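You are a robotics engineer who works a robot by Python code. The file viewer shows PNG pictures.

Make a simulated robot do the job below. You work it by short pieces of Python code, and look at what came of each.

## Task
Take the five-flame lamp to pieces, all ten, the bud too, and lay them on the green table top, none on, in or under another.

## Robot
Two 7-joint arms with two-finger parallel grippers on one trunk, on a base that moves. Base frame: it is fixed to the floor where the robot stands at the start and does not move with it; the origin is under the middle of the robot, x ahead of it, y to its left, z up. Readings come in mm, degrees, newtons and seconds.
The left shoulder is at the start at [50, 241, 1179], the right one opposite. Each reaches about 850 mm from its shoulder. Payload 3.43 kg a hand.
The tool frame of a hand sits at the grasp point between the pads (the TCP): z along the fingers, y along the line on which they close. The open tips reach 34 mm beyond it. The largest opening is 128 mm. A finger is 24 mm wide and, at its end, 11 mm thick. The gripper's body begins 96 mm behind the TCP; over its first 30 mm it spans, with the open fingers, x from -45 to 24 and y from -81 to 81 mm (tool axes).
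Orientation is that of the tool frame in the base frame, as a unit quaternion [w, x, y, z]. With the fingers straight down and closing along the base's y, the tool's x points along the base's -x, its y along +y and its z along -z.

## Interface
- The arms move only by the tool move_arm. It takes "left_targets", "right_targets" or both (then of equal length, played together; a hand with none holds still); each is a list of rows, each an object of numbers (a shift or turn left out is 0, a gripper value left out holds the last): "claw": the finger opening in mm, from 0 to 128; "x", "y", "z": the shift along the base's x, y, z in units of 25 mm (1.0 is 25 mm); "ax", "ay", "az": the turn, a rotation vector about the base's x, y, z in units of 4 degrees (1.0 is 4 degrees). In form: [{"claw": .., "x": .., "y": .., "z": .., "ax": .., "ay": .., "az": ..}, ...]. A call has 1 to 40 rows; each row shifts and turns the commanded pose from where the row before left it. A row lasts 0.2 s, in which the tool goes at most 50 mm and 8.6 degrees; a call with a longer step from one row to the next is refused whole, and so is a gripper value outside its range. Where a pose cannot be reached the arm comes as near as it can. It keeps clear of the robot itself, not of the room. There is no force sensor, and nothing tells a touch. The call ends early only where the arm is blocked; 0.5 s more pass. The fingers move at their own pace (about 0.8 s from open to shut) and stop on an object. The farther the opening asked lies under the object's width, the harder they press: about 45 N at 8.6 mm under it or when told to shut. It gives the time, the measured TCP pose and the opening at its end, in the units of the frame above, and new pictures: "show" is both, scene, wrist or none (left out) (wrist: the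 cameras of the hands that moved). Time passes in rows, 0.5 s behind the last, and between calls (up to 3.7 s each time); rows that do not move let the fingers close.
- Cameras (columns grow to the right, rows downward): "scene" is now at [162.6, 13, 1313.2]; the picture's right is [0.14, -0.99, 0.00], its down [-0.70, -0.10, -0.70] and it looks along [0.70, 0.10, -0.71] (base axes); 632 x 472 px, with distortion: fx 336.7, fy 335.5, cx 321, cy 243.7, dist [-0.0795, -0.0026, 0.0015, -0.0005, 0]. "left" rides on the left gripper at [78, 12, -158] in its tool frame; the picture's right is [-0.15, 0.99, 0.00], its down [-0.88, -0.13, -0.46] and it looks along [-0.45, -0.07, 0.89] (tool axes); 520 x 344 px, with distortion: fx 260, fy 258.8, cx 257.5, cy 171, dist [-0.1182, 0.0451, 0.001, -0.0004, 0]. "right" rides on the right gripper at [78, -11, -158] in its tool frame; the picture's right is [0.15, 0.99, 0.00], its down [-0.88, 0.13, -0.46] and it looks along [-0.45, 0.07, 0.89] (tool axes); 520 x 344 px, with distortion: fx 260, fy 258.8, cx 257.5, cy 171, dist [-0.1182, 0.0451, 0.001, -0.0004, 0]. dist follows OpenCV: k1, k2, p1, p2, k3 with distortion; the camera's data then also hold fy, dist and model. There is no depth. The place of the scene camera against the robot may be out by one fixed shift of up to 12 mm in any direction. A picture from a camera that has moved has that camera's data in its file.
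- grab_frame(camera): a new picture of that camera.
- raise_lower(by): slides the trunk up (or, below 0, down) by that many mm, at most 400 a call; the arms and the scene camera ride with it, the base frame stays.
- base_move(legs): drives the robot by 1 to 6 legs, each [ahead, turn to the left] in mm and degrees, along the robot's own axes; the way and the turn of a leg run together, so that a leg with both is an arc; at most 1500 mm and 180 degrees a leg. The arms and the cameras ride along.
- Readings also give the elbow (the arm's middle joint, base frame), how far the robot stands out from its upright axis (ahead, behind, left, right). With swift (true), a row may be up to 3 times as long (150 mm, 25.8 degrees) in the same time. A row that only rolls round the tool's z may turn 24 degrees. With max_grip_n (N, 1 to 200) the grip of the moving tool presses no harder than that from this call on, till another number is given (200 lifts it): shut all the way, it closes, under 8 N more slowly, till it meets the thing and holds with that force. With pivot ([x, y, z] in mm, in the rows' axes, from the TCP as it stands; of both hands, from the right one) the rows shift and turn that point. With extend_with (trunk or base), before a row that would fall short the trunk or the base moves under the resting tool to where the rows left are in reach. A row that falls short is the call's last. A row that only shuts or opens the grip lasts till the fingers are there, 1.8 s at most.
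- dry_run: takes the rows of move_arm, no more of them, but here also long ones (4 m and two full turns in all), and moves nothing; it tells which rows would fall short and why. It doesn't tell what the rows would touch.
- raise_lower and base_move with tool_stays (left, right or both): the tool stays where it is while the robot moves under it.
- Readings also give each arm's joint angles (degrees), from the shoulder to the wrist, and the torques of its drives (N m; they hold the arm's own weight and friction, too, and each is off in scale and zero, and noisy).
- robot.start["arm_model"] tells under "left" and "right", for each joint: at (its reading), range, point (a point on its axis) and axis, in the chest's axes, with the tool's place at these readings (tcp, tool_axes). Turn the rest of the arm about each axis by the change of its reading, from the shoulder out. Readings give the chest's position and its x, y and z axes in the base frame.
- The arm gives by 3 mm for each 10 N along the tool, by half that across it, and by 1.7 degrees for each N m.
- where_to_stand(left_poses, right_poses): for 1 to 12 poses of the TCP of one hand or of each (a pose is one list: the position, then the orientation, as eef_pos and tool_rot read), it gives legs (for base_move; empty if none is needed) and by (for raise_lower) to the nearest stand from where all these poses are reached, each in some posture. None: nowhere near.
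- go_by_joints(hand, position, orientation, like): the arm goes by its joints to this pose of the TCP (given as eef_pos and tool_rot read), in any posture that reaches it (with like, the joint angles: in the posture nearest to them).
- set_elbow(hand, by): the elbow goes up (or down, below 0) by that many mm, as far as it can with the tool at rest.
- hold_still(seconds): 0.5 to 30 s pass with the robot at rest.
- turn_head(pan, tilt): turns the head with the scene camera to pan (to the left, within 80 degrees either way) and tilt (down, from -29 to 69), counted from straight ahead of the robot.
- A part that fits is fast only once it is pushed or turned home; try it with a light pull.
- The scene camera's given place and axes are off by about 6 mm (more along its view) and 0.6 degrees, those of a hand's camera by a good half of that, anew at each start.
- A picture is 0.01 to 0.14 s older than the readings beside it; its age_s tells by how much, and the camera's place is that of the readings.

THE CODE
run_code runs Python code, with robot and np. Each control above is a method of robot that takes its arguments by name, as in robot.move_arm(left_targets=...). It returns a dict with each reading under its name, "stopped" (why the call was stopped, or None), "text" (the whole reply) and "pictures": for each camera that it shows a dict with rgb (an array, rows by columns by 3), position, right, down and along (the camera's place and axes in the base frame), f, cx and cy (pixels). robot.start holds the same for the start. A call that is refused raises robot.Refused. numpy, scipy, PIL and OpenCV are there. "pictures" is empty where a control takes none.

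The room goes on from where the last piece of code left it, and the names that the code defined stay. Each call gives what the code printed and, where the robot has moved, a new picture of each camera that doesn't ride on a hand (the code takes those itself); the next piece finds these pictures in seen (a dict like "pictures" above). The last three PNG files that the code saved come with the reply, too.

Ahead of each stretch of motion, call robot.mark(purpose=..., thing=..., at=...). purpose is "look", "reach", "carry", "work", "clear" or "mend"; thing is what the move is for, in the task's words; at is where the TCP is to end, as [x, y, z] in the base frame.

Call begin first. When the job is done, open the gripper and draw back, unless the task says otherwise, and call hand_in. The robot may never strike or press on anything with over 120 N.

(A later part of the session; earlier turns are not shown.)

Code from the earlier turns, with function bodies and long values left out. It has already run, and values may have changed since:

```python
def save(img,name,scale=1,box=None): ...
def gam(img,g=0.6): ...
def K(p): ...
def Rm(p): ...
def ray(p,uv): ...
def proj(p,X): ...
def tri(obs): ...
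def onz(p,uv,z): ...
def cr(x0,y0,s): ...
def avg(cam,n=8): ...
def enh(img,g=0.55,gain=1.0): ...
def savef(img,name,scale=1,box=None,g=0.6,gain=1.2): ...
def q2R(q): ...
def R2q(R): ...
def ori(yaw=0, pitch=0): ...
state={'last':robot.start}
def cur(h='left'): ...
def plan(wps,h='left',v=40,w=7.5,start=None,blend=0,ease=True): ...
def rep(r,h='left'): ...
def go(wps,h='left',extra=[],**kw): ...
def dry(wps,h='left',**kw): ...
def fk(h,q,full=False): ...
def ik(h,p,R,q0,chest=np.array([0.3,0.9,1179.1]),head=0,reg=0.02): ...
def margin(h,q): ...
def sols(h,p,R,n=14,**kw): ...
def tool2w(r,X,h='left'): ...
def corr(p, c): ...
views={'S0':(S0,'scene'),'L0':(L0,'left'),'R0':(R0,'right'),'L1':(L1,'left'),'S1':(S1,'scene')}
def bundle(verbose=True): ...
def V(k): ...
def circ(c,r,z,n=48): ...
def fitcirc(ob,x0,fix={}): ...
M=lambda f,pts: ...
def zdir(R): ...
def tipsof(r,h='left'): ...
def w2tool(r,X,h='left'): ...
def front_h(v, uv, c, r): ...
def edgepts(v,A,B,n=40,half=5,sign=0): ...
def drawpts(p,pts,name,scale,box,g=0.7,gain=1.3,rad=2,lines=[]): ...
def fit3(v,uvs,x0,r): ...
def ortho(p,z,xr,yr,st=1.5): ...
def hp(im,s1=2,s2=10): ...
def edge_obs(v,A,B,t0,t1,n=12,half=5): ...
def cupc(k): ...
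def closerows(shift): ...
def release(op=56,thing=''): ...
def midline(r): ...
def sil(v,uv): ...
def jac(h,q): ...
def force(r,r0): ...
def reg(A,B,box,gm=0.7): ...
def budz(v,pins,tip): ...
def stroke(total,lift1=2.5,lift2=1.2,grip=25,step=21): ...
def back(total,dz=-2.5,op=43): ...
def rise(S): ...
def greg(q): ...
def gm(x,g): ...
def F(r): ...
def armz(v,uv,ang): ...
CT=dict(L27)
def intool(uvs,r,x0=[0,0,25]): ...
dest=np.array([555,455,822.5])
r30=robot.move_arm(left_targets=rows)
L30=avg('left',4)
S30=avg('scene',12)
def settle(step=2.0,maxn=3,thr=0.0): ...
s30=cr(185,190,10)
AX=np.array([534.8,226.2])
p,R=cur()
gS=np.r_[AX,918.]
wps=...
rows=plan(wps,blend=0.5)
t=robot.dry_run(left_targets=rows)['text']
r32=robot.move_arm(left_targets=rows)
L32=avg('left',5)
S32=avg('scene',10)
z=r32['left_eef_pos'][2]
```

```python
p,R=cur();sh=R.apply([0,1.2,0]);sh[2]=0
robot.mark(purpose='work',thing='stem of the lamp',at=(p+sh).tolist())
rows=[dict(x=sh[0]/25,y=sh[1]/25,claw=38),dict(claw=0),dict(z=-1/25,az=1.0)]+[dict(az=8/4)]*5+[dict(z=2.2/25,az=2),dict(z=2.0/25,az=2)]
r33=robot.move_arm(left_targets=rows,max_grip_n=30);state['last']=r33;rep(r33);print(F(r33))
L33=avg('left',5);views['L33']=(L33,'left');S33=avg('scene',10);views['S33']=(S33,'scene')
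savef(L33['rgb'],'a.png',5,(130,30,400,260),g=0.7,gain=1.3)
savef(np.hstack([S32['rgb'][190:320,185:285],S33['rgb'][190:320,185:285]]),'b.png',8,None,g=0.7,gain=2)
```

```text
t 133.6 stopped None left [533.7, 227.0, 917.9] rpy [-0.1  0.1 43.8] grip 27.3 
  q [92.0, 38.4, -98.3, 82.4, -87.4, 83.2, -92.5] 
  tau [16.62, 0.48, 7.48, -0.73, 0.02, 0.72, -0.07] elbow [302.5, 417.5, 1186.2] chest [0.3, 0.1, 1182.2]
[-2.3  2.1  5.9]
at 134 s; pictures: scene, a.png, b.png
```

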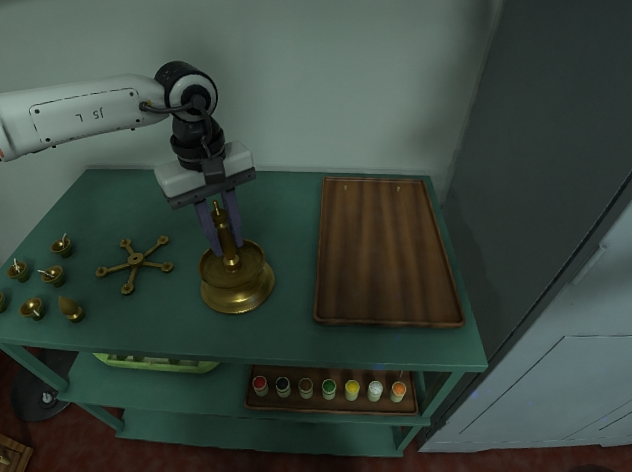

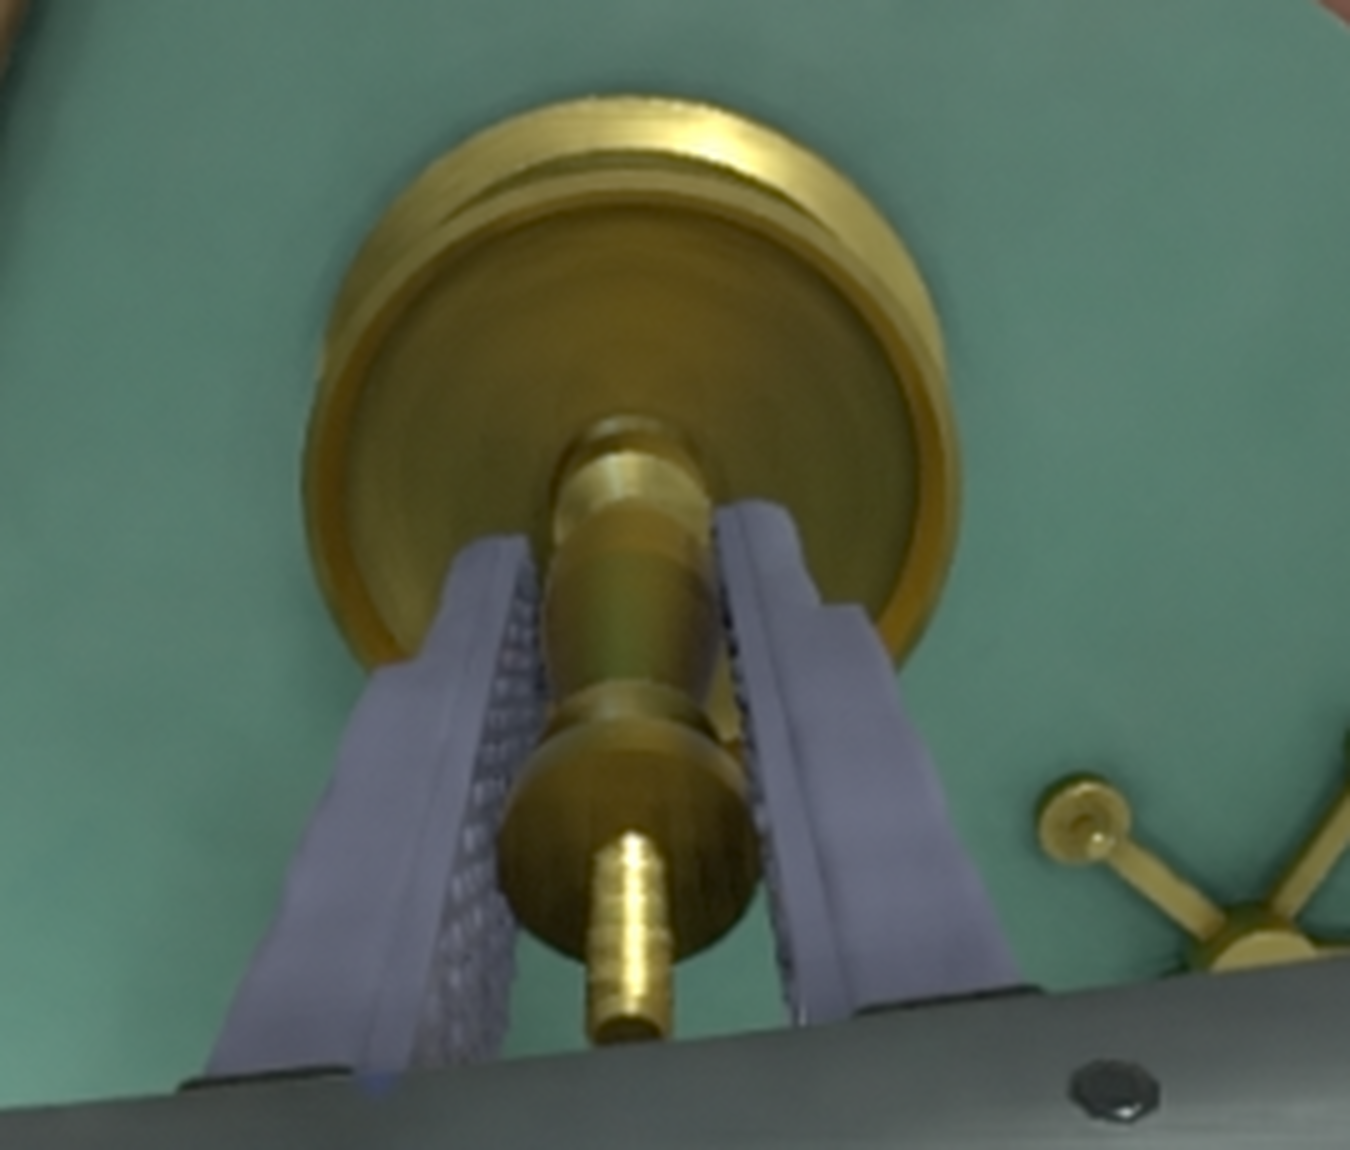

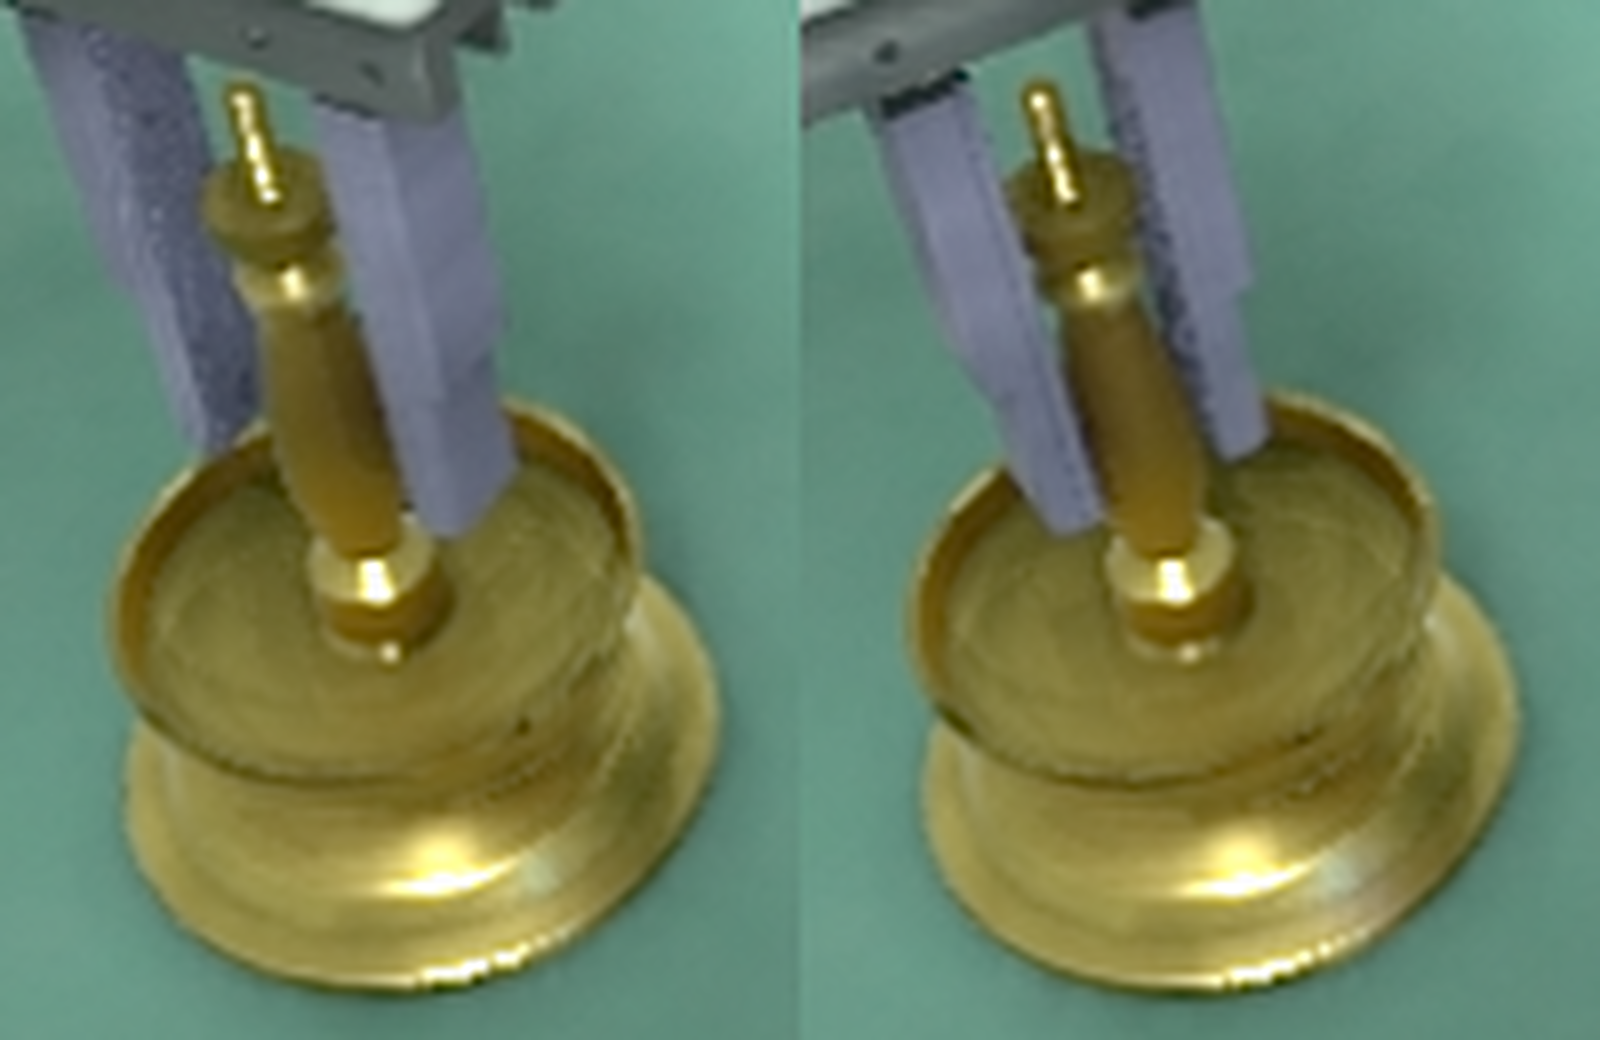

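```python
rows=[dict(x=0.8/25,y=-0.7/25,az=2)]+[dict(az=19.6/4)]*6+[dict(z=1.0/25,az=2)]+[dict(az=19.6/4)]*6
t=robot.dry_run(left_targets=rows)['text'];print(t);assert 'every row' in t
r34=robot.move_arm(left_targets=rows);state['last']=r34;rep(r34);print(F(r34))
S34=avg('scene',10);L34=avg('left',5);views['L34']=(L34,'left')
savef(np.hstack([S32['rgb'][190:320,185:285],S34['rgb'][190:320,185:285]]),'b.png',8,None,g=0.7,gain=2)
savef(L34['rgb'],'a.png',5,(130,30,400,260),g=0.7,gain=1.3)
```

```text
every row is in reach
t 136.8 stopped None left [533.9, 227.5, 918.5] rpy [  0.    0.  -64.5] grip 27.3 
  q [94.9, 37.9, -102.8, 82.3, -84.8, 80.8, 159.0] 
  tau [18.07, -0.67, 8.89, -0.64, 0.01, -0.73, 0.03] elbow [307.9, 411.1, 1203.7] chest [0.3, 0.9, 1182.9]
[ 2.1 -2.2  5.7]
at 137 s; pictures: scene, b.png, a.png
```

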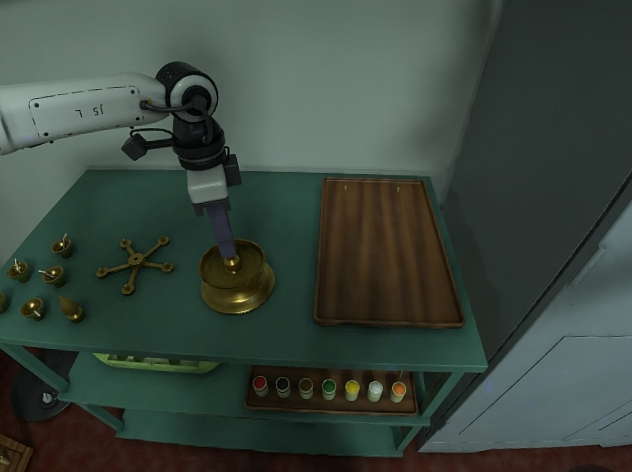

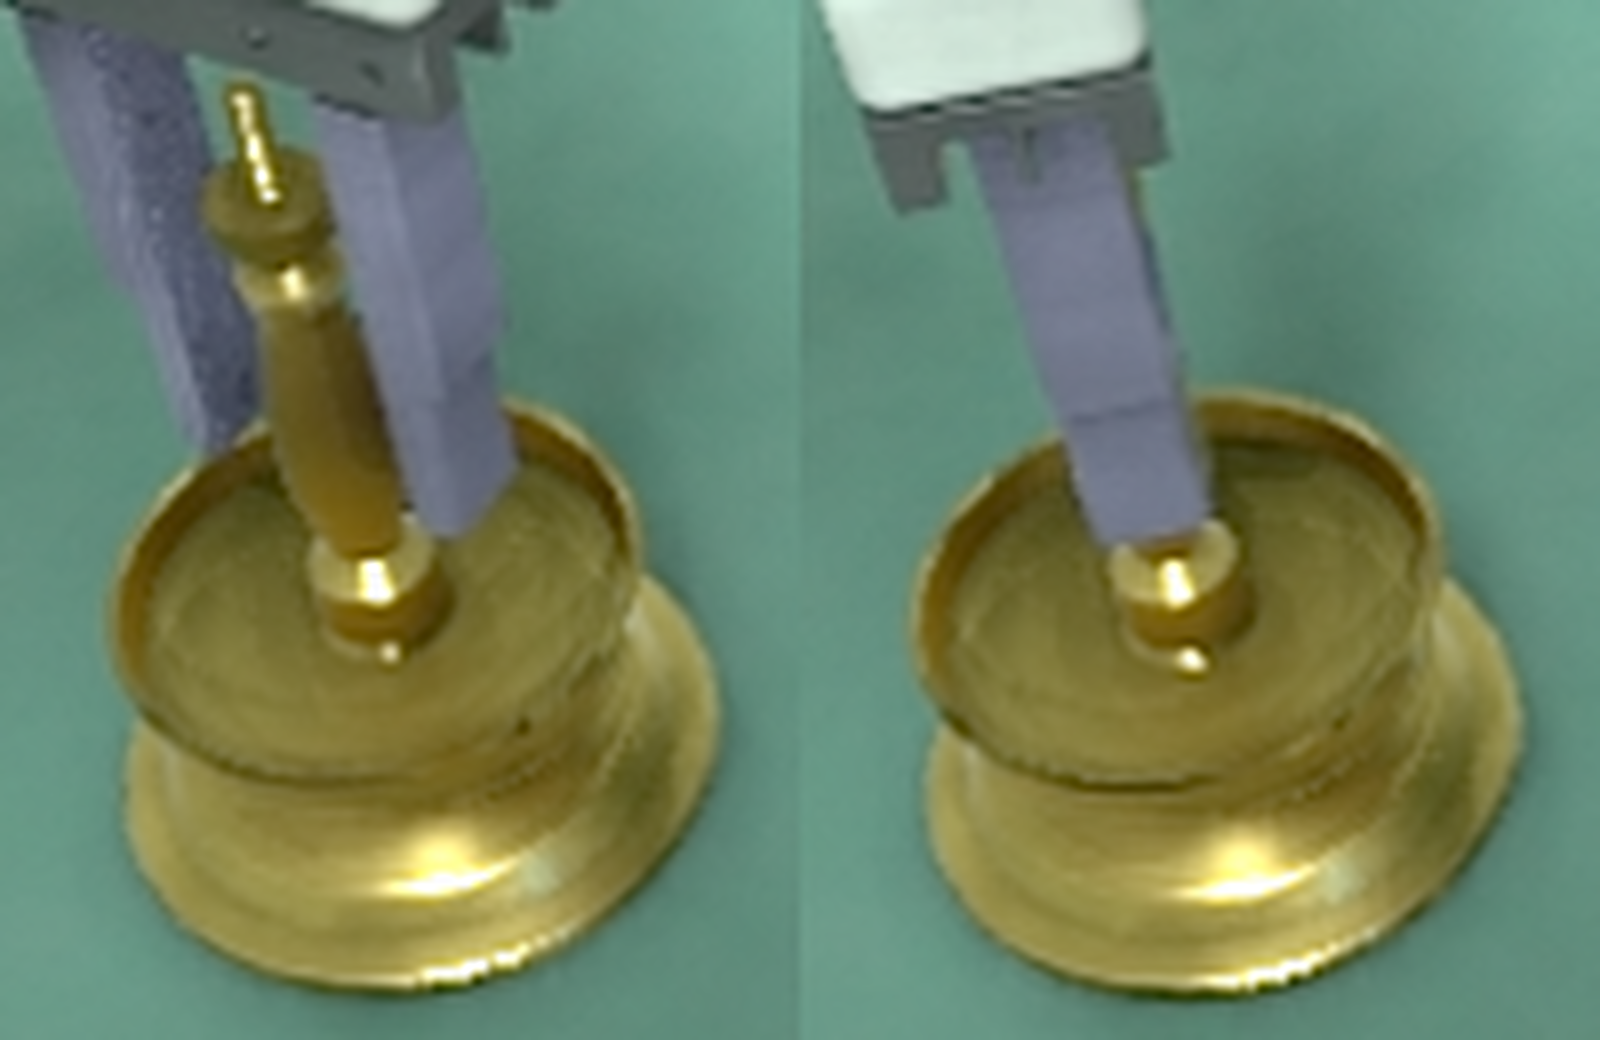

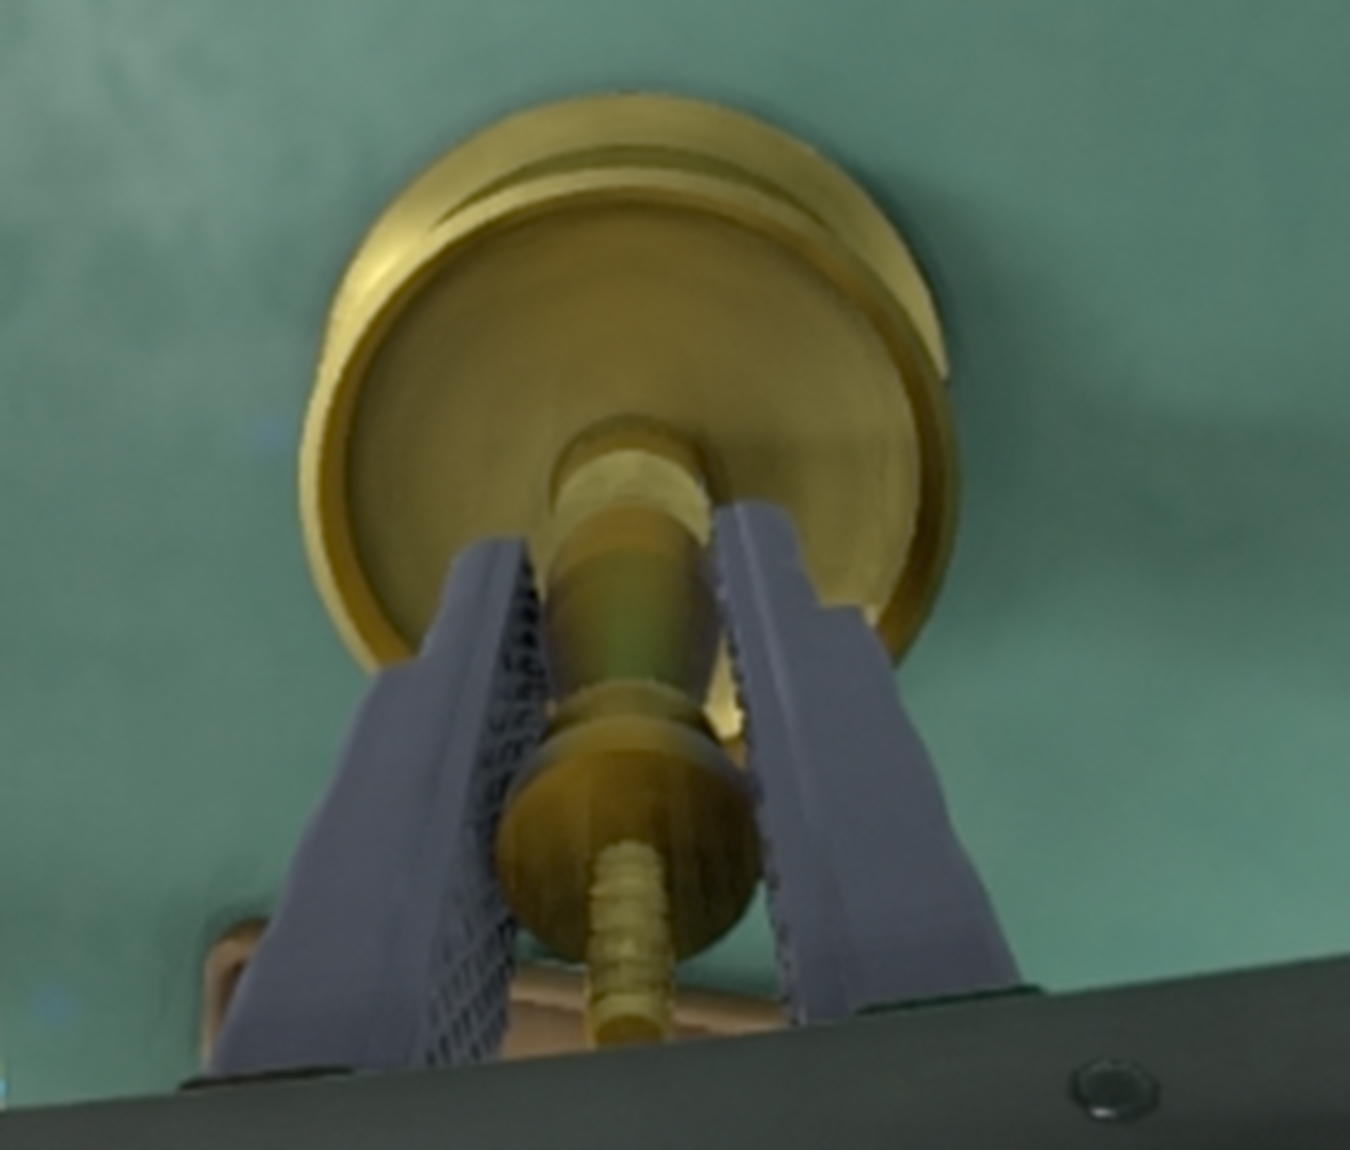

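```python
def back2(total,dz,dx=0,dy=0,op=43):
    n=int(np.ceil((total-12)/23.5));a=(total-12)/n
    rows=[dict(z=dz/25,x=dx/25,y=dy/25,claw=op-1),dict(claw=op),dict(az=-12/4)]+[dict(az=-a/4)]*n
    r=robot.move_arm(left_targets=rows);state['last']=r;print('back',r['stopped'],r['left_eef_pos'],r['left_joint angles'][6],F(r));return r
def stroke2(total,l1=1.8,l2=3.3,grip=30):
    n=14;a=(total-24)/n
    rows=[dict(claw=0),dict(z=l1/25,az=2)]+[dict(az=a/4)]*n+[dict(z=l2/50,az=2)]*2
    r=robot.move_arm(left_targets=rows,max_grip_n=grip);state['last']=r;print('stroke',r['stopped'],r['left_eef_pos'],r['left_joint angles'][6],r['left_grip_width'],F(r));return r
r35=back2(312,-3.1,-0.4,0.4)
L35=avg('left',5);S35=avg('scene',10)
with np.printoptions(precision=2):
    for k,box in dict(stud=(211,199,222,218),bead=(215,221,228,230),cone=(225,258,238,267),dishL=(196,255,207,282),baseF=(222,305,255,316)).items(): print(k,reg(S32,S35,box))
r36=stroke2(312)
L36=avg('left',5);views['L36']=(L36,'left')
savef(np.hstack([S32['rgb'][190:320,185:285],S35['rgb'][190:320,185:285]]),'b.png',8,None,g=0.7,gain=2)
```

```text
back None [534.4, 227.2, 916.8] -153.9 [0.1 0.3 0.1]
stud (array([-0.12, -0.38]), 0.93)
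bead (array([-0.5 , -0.75]), 0.84)
cone (array([-0.25, -0.5 ]), 0.98)
dishL (array([-0.12, -0.25]), 0.99)
baseF (array([-0.62,  0.  ]), 0.95)
stroke None [534.3, 226.7, 918.6] 158.2 27.1 [-0.5  1.1 11.4]
at 145 s; pictures: scene, b.png
```

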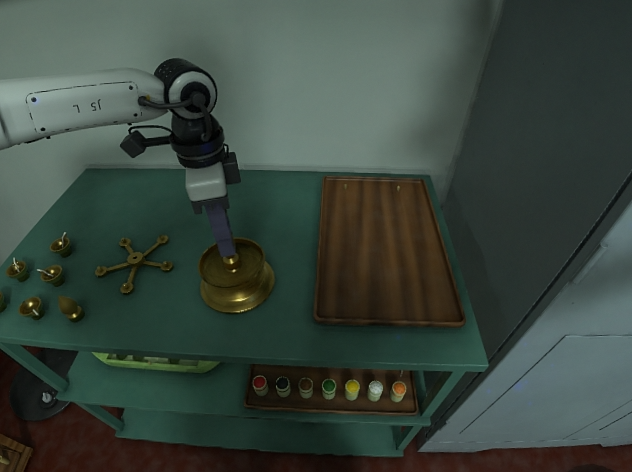

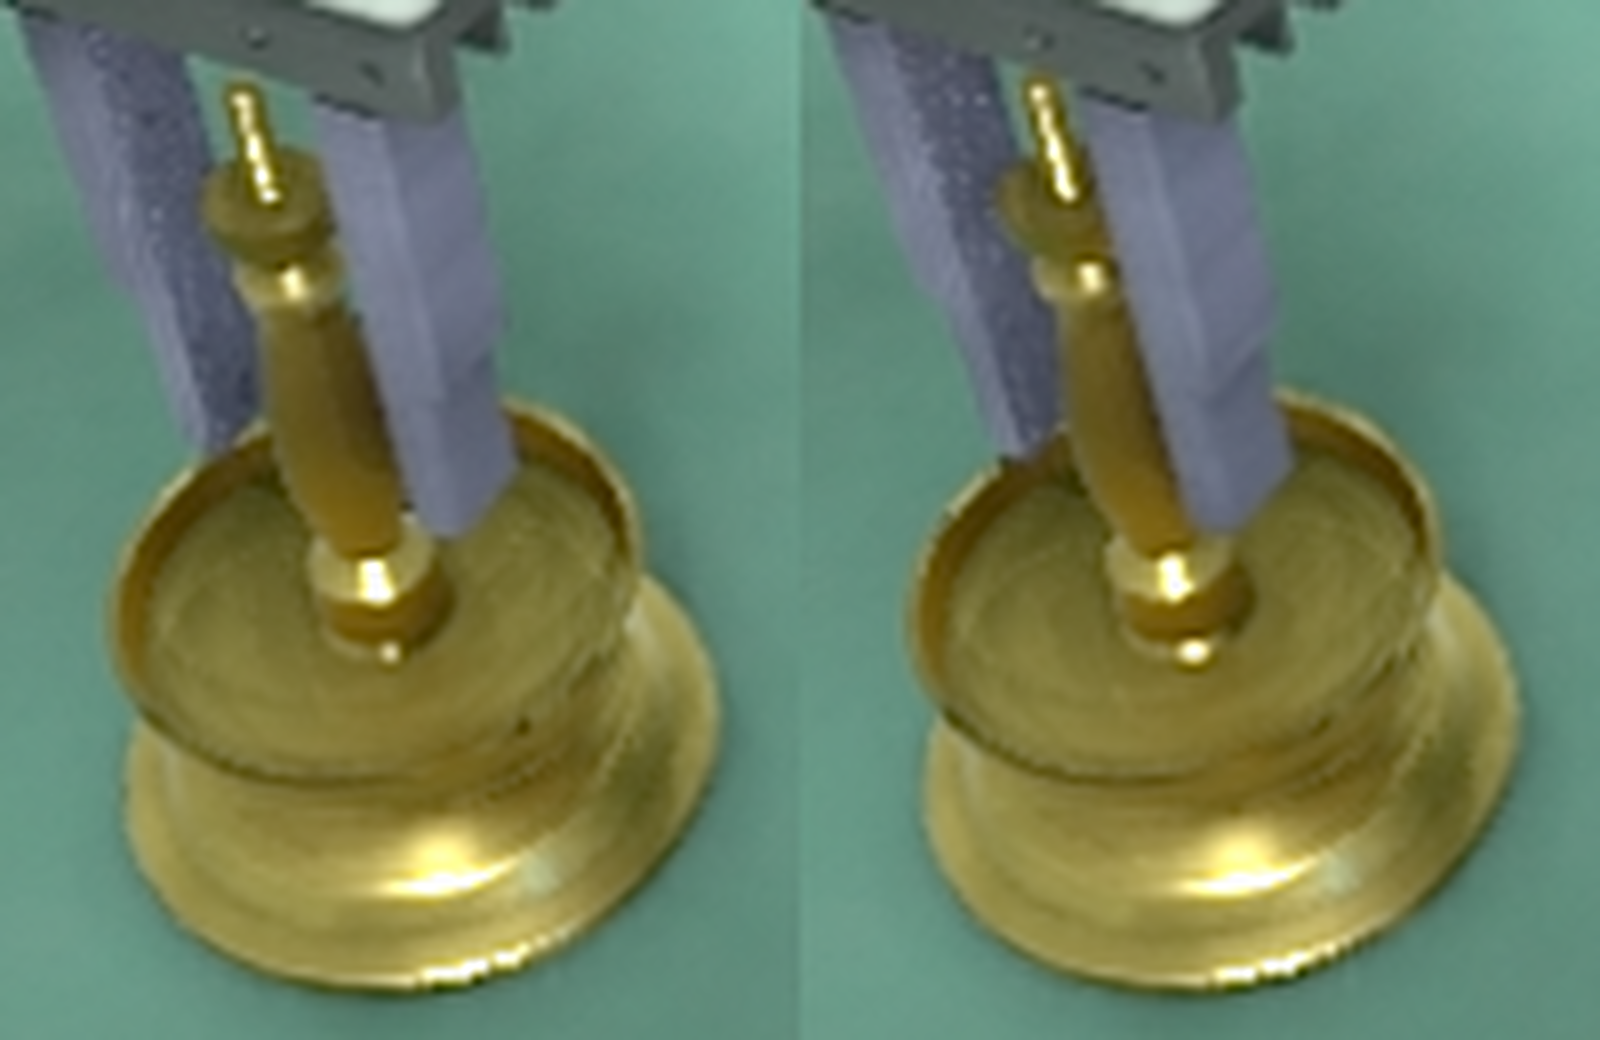

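```python
def stemrise(S):
    a={k:reg(S32,S,box)[0] for k,box in dict(stud=(211,199,222,218),bead=(215,221,228,230),cone=(225,258,238,267),dishL=(196,255,207,282),baseF=(222,305,255,316)).items()}
    with np.printoptions(precision=2): print(a)
dz=-4.0;freed=False
for i in range(2):
    rb=back2(312,dz);Sb=avg('scene',8);stemrise(Sb)
    r=stroke2(312,1.6,2.6);dz=-3.1
    if F(r)[2]<6.3: freed=True;break
print('freed',freed)
L37=avg('left',5);views['L37']=(L37,'left');S37=avg('scene',8)
savef(np.hstack([Sb['rgb'][190:320,185:285],S37['rgb'][190:320,185:285]]),'b.png',8,None,g=0.7,gain=2)
```

```text
back None [534.7, 226.9, 918.7] -153.8 [-0.1  0.2 -0.3]
{'stud': array([-0.75, -2.5 ]), 'bead': array([-1. , -2.5]), 'cone': array([-0.62, -2.  ]), 'dishL': array([-0.38, -1.38]), 'baseF': array([-0.38, -1.  ])}
stroke None [535.1, 227.8, 920.4] 158.2 27.2 [-0.7 -0.5  6.7]
back None [533.9, 226.7, 920.9] -153.8 [-0.1  0.2 -0.2]
{'stud': array([-0.75, -2.5 ]), 'bead': array([-1. , -2.5]), 'cone': array([-0.5, -2. ]), 'dishL': array([-0.25, -0.88]), 'baseF': array([ 0.12, -0.75])}
stroke None [535.5, 227.7, 922.3] 158.1 27.0 [ 0.4 -2.   6.8]
freed False
at 163 s; pictures: scene, b.png
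```

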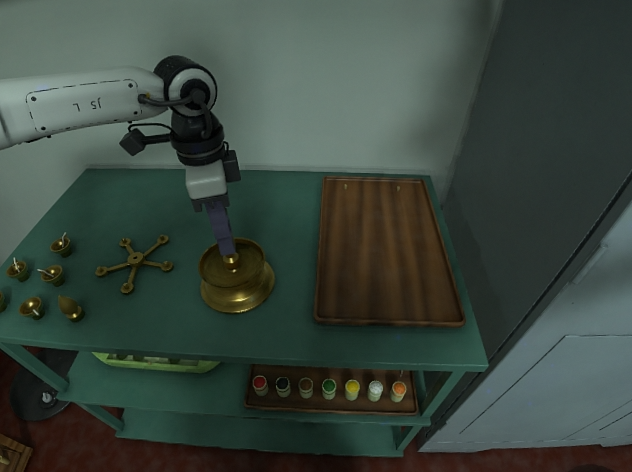

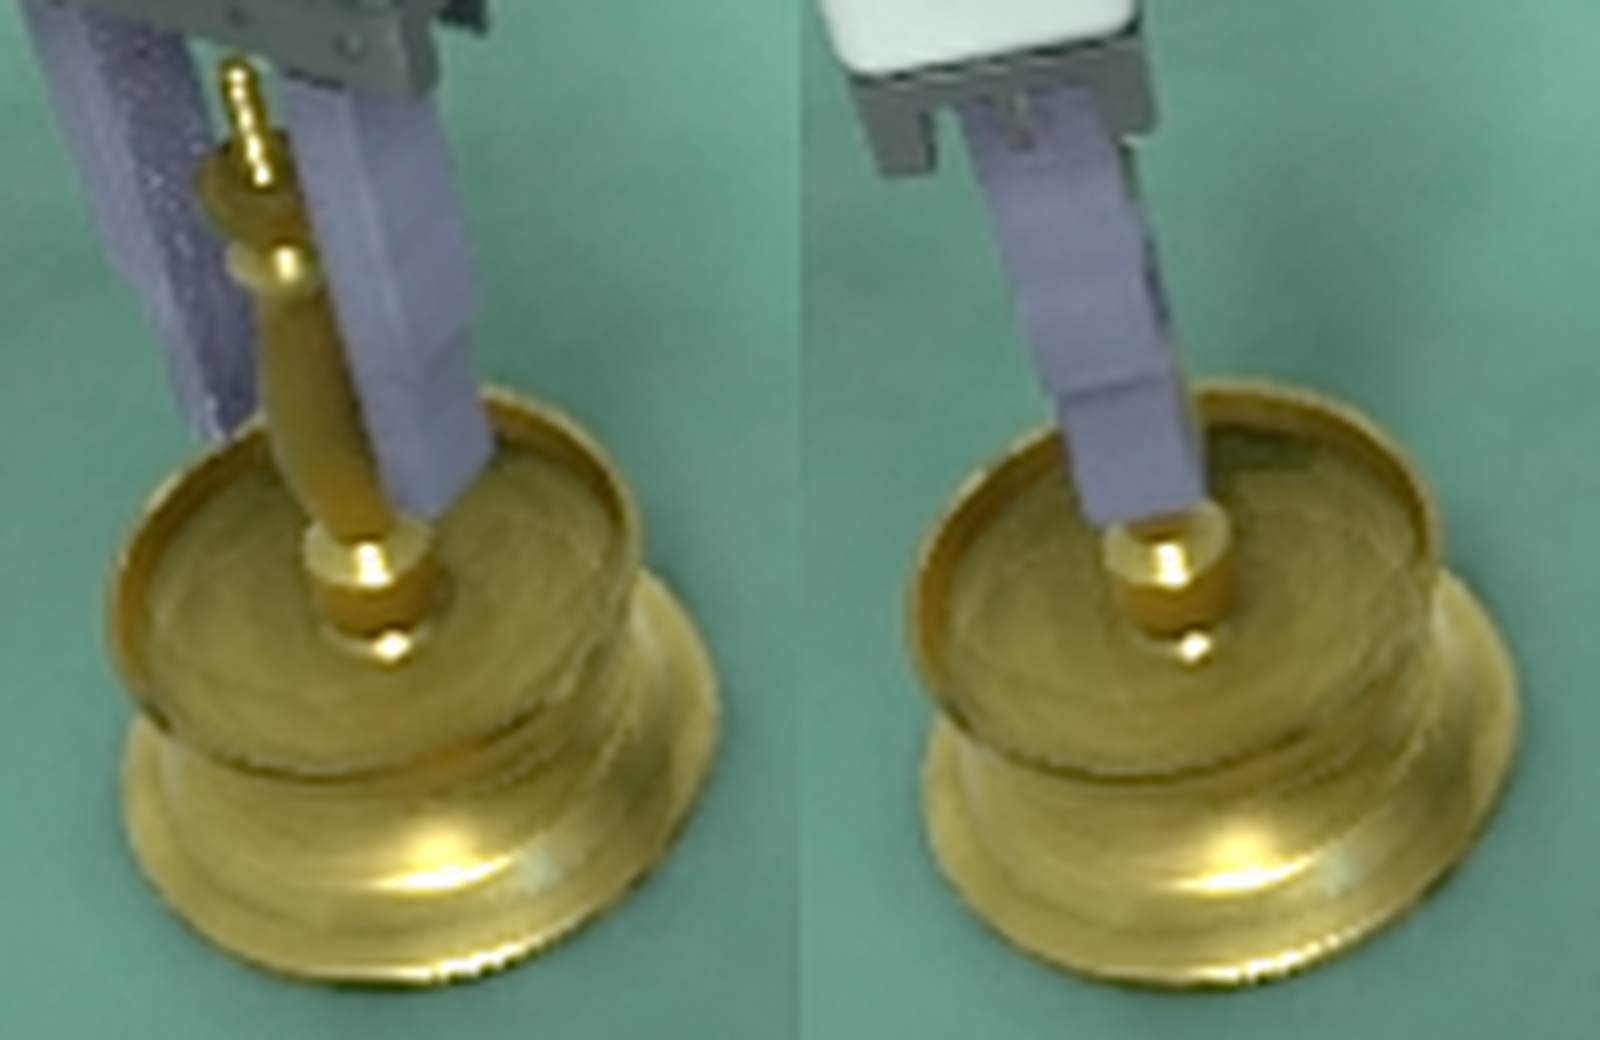

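```python
r38=robot.move_arm(left_targets=[dict(z=1.5/25,y=0.4/25)]);state['last']=r38;print(r38['left_eef_pos'],F(r38))
L38=avg('left',5)
with np.printoptions(precision=2):
    for k,box in dict(dishL=(186,100,204,150),dishR=(308,100,326,150),top=(235,44,280,75),sleeve=(238,115,275,135)).items(): print(k,reg(L37,L38,box),reg(L36,L37,box),reg(L34,L36,box))
```

```text
[535.5, 227.7, 922.3] [-0.2 -0.2 10. ]
dishL (array([0., 0.]), 1.0) (array([ 1. , -1.5]), 1.0) (array([0.38, 0.38]), 0.99)
dishR (array([0., 0.]), 1.0) (array([-0.62, -1.38]), 0.99) (array([0.38, 0.5 ]), 0.99)
top (array([0., 0.]), 1.0) (array([ 0.38, -0.75]), 0.99) (array([0.38, 0.38]), 0.99)
sleeve (array([0., 0.]), 1.0) (array([ 0.  , -0.88]), 0.98) (array([0.38, 0.62]), 0.99)
at 163 s; pictures: scene
```

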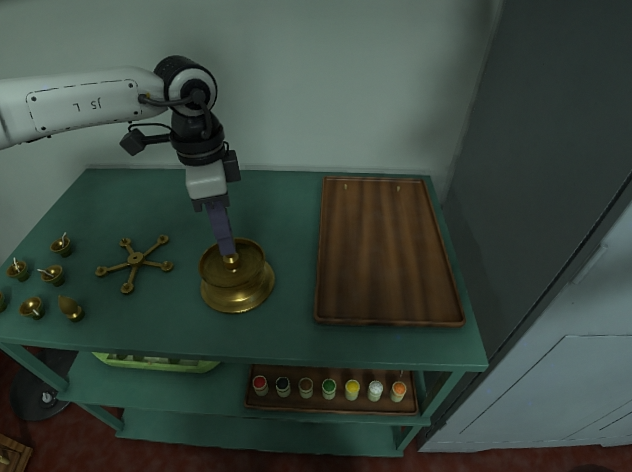

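```python
rb=back2(312,-4.8)
L39b=avg('left',5);views['L39b']=(L39b,'left');Sb=avg('scene',8);views['Sb']=(Sb,'scene')
r39=stroke2(312,1.6,3.3)
L39=avg('left',5);views['L39']=(L39,'left');S39=avg('scene',8)
savef(np.hstack([Sb['rgb'][190:320,185:285],S39['rgb'][190:320,185:285]]),'b.png',8,None,g=0.7,gain=2)
```

```text
back None [535.5, 227.8, 921.9] -153.9 [ 0.   0.1 -0.6]
stroke None [534.8, 227.4, 924.7] 158.1 27.5 [-0.2 -0.3  3.9]
at 172 s; pictures: scene, b.png
```

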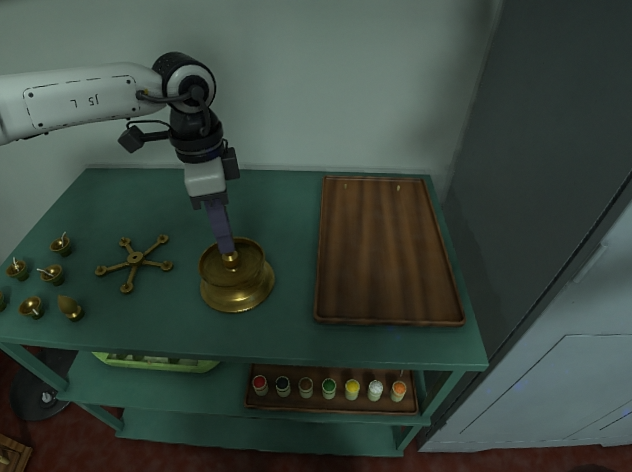

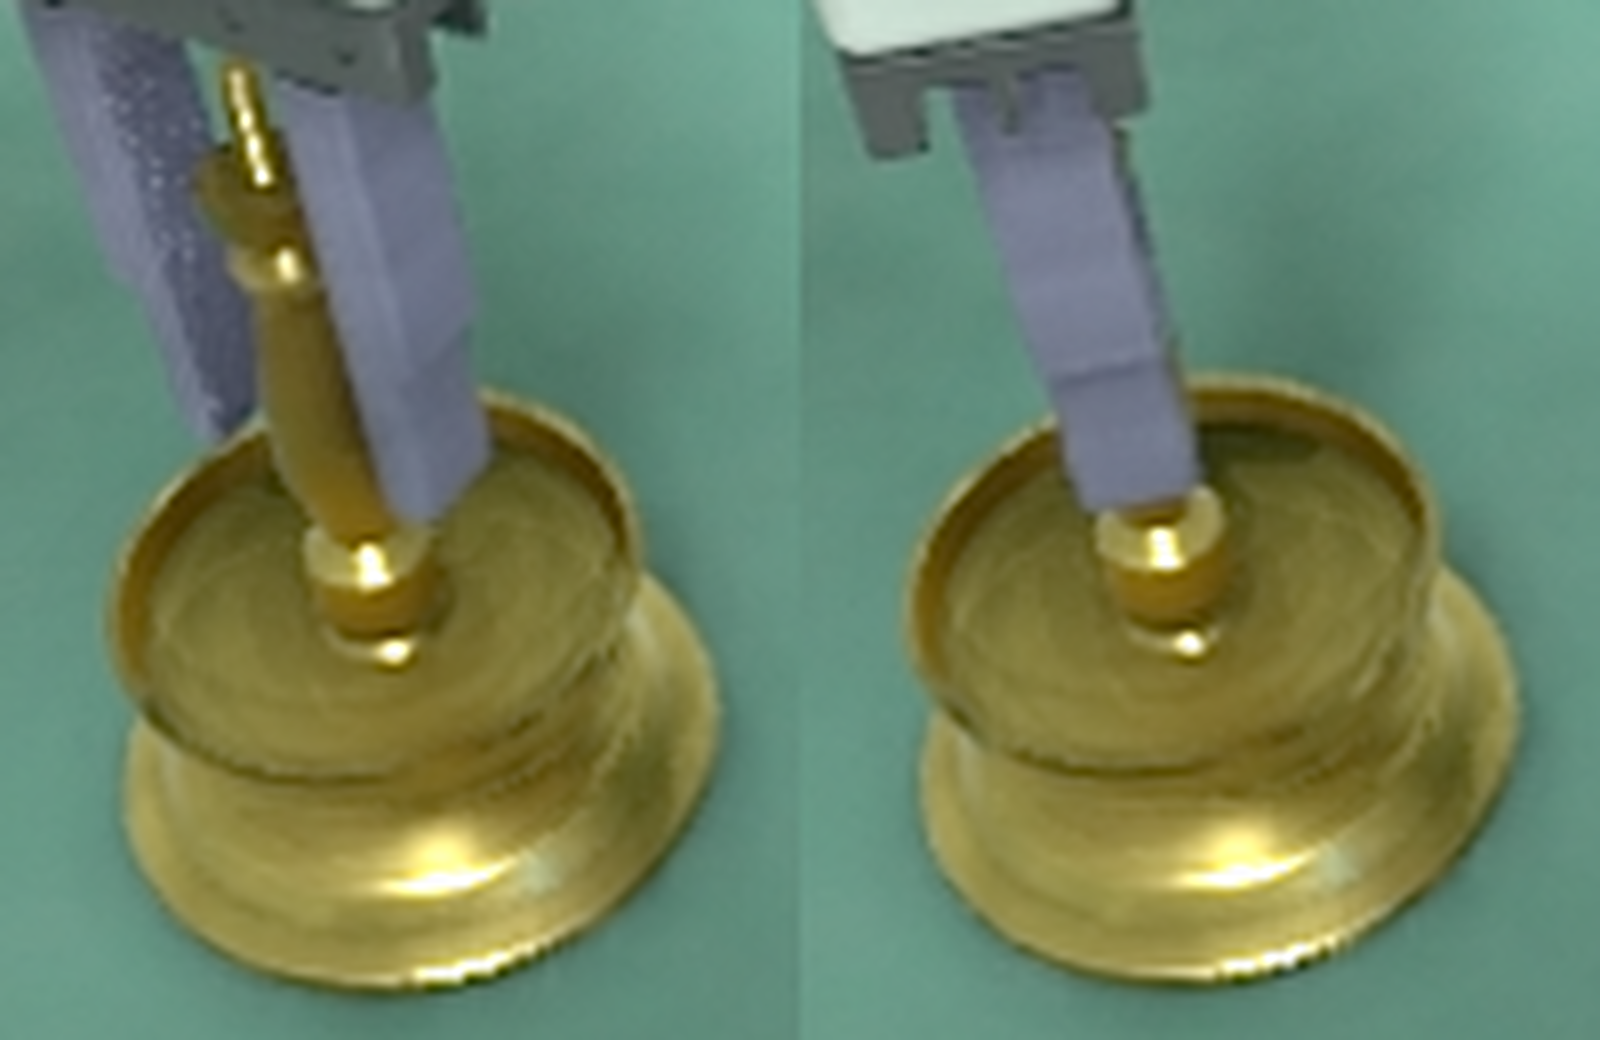

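```python
p,R=cur();dest=np.array([428,415,860.])
robot.mark(purpose='carry',thing='stem of the lamp',at=dest.tolist())
r40=go([dict(p=p+[0,0,10],v=5),dict(p=p+[0,0,42],v=14,R=ori(280,0))],max_grip_n=22);print(F(r40))
S40=avg('scene',12);L40=avg('left',5);views['S40']=(S40,'scene');views['L40']=(L40,'left')
savef(S40['rgb'],'b.png',12,(190,215,285,320),g=0.7,gain=2)
savef(L40['rgb'],'a.png',5,(130,30,400,260),g=0.7,gain=1.3)
```

```text
t 173.5 stopped None left [534.8, 225.6, 967.4] rpy [ -0.3   0.  -79.9] grip 27.5 
  q [100.4, 37.9, -101.4, 82.0, -81.0, 86.4, 143.0] 
  tau [16.59, -0.66, 7.54, -1.3, -0.02, 0.06, 0.0] elbow [306.6, 416.6, 1219.3] chest [0.1, -0.4, 1178.1]
[-0.1  0.1  4.2]
at 174 s; pictures: scene, b.png, a.png
```

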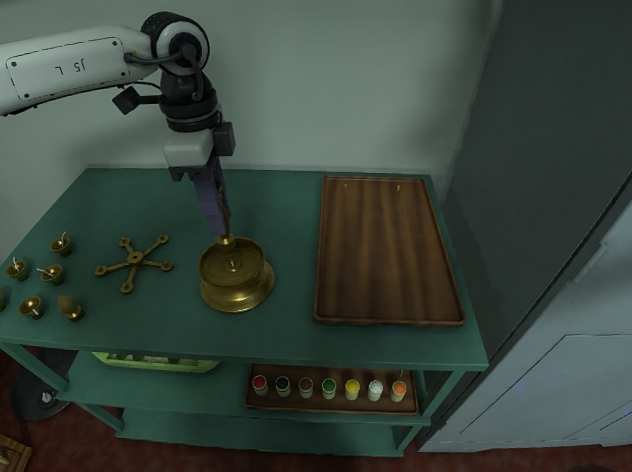

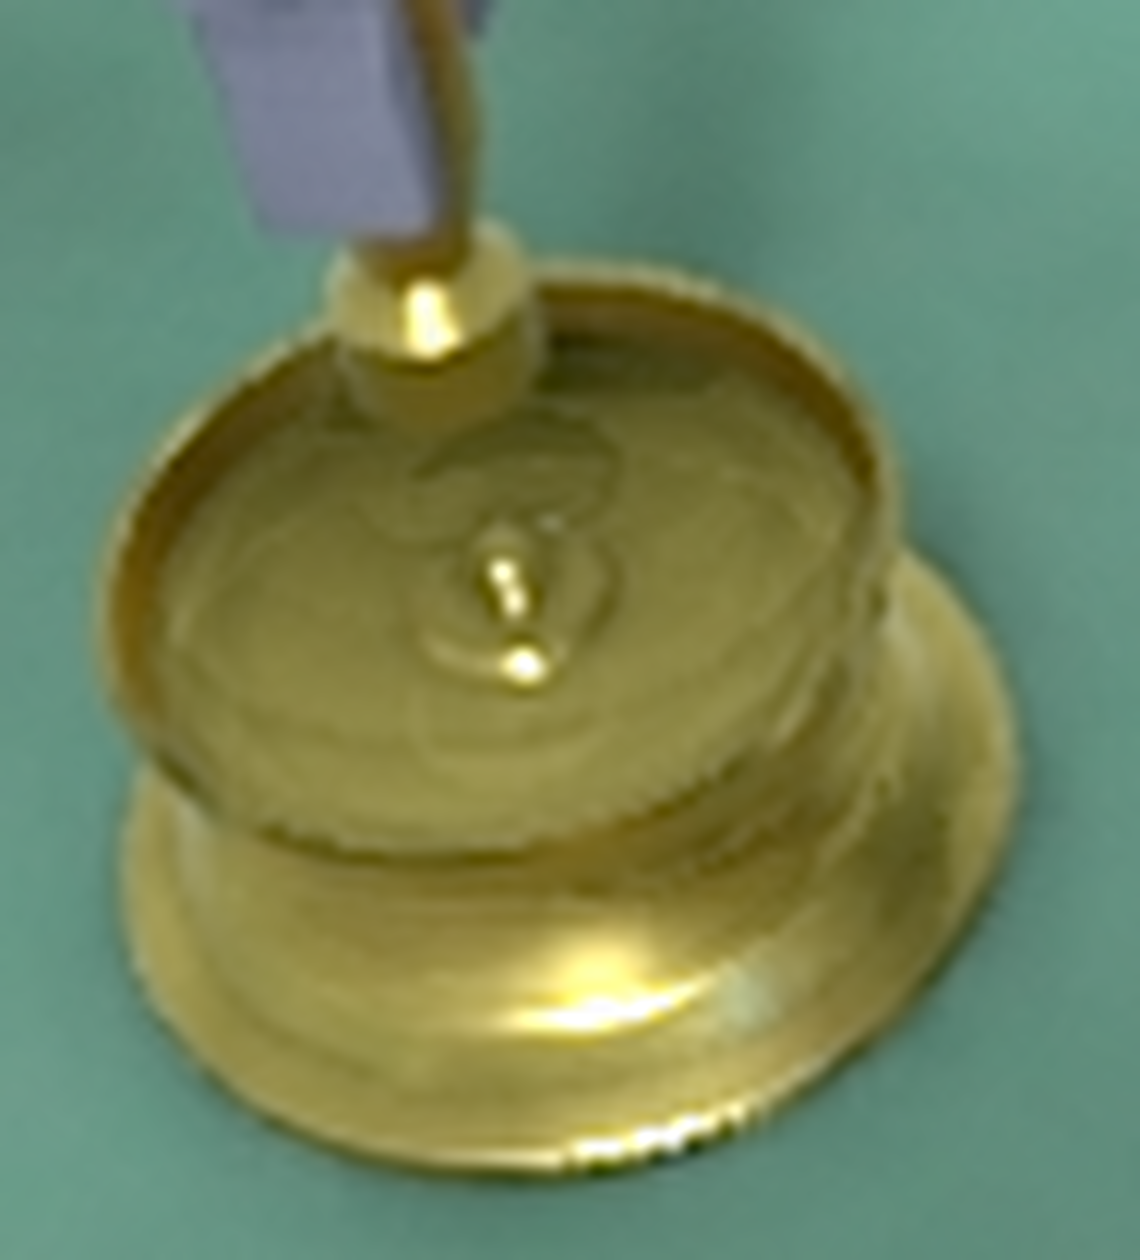

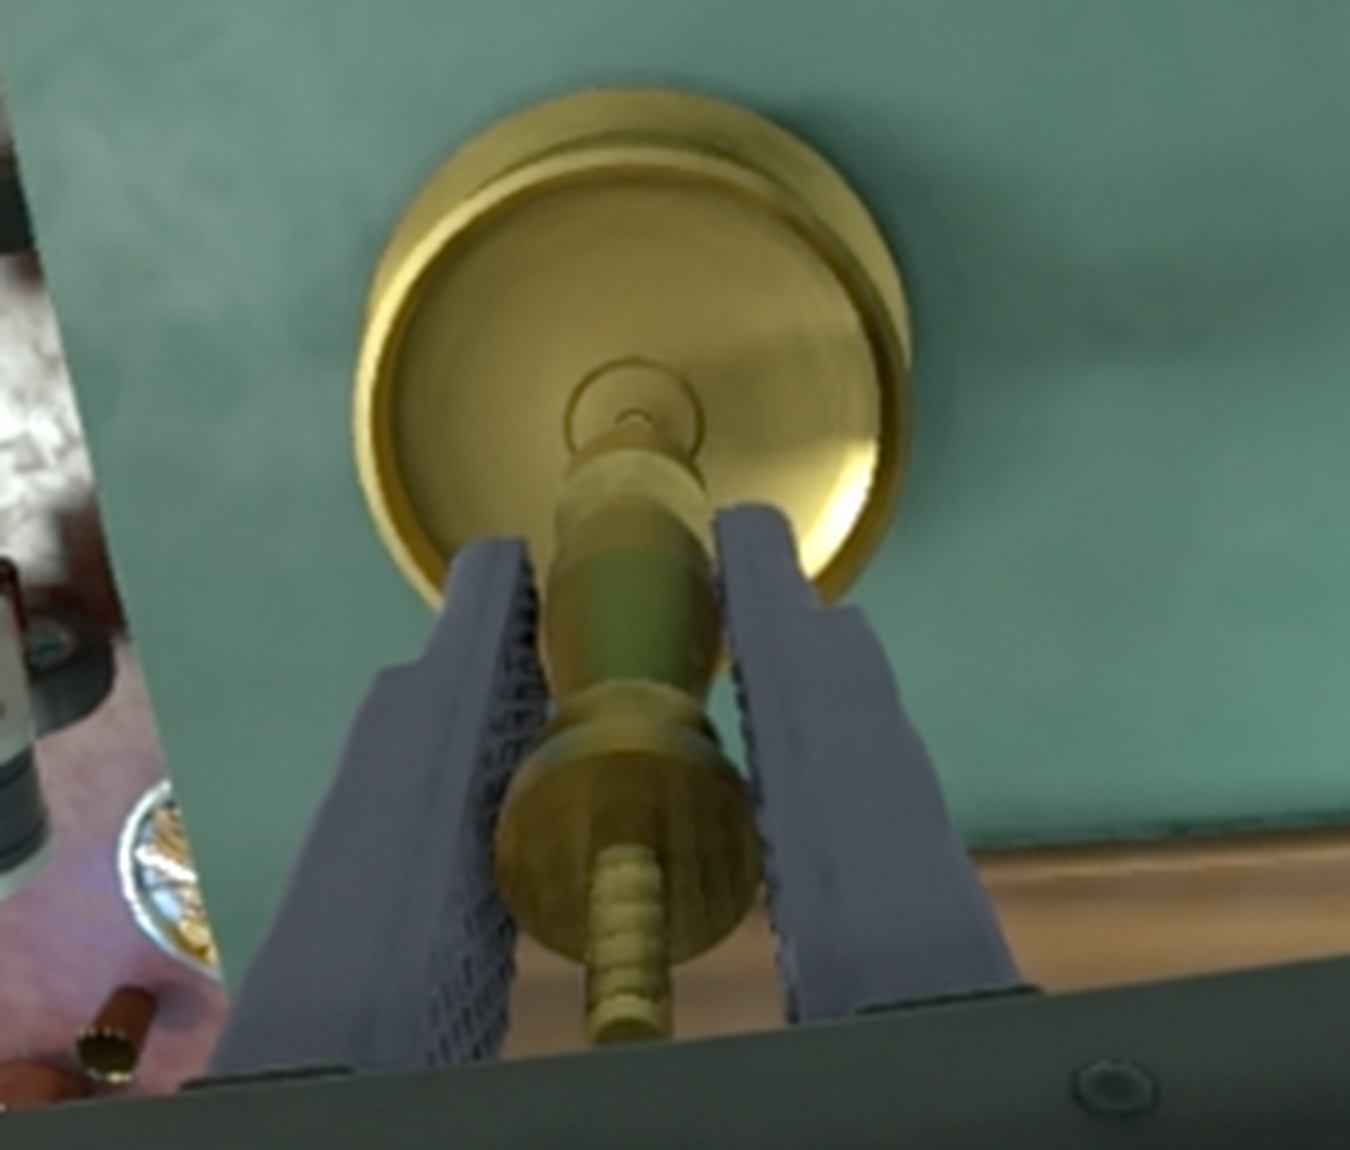

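```python
s40=cr(190,215,12)
zb=front_h('S40',s40(435,432),AX,14.3);print(zb,front_h('S40',s40(425,358),AX,14.3))
p,R=cur();dest=np.array([428,412,860.])
wps=[dict(p=[490,310,p[2]+4],R=ori(250,0),v=32,w=8.3),dict(p=dest+[4,-8,68],R=ori(218,0),v=34,w=8.3),dict(p=dest+[0,0,40],R=ori(208,0),v=26),dict(p=dest+[0,0,8],R=ori(205,0),v=18),dict(p=dest,v=5)]
rows=plan(wps,blend=0.6)
t=robot.dry_run(left_targets=rows)['text'];print(t);assert 'every row' in t
r41=robot.move_arm(left_targets=rows);state['last']=r41;rep(r41);print(F(r41))
if F(r41)[2]>0.8: r41=settle(2.0,3,0.8)
S41=avg('scene',12);L41=avg('left',5);views['S41']=(S41,'scene');views['L41']=(L41,'left')
savef(S41['rgb'],'b.png',7,(40,200,290,340),g=0.7,gain=2)
savef(L41['rgb'],'a.png',3,None,g=0.7,gain=1.3)
```

```text
[520.8 223.5 887.3] [521.2 221.9 902.4]
every row is in reach
t 176.4 stopped None left [428.4, 413.3, 862.4] rpy [  -0.1    0.  -155. ] grip 27.5 
  q [90.8, 72.1, -106.5, 99.4, -92.4, 74.5, 52.6] 
  tau [9.22, -0.45, 6.47, -0.47, -0.08, -0.26, -0.12] elbow [163.3, 529.9, 1180.4] chest [-1.9, 0.8, 1183.8]
[ 1.  -0.3 -1. ]
at 176 s; pictures: scene, b.png, a.png
```

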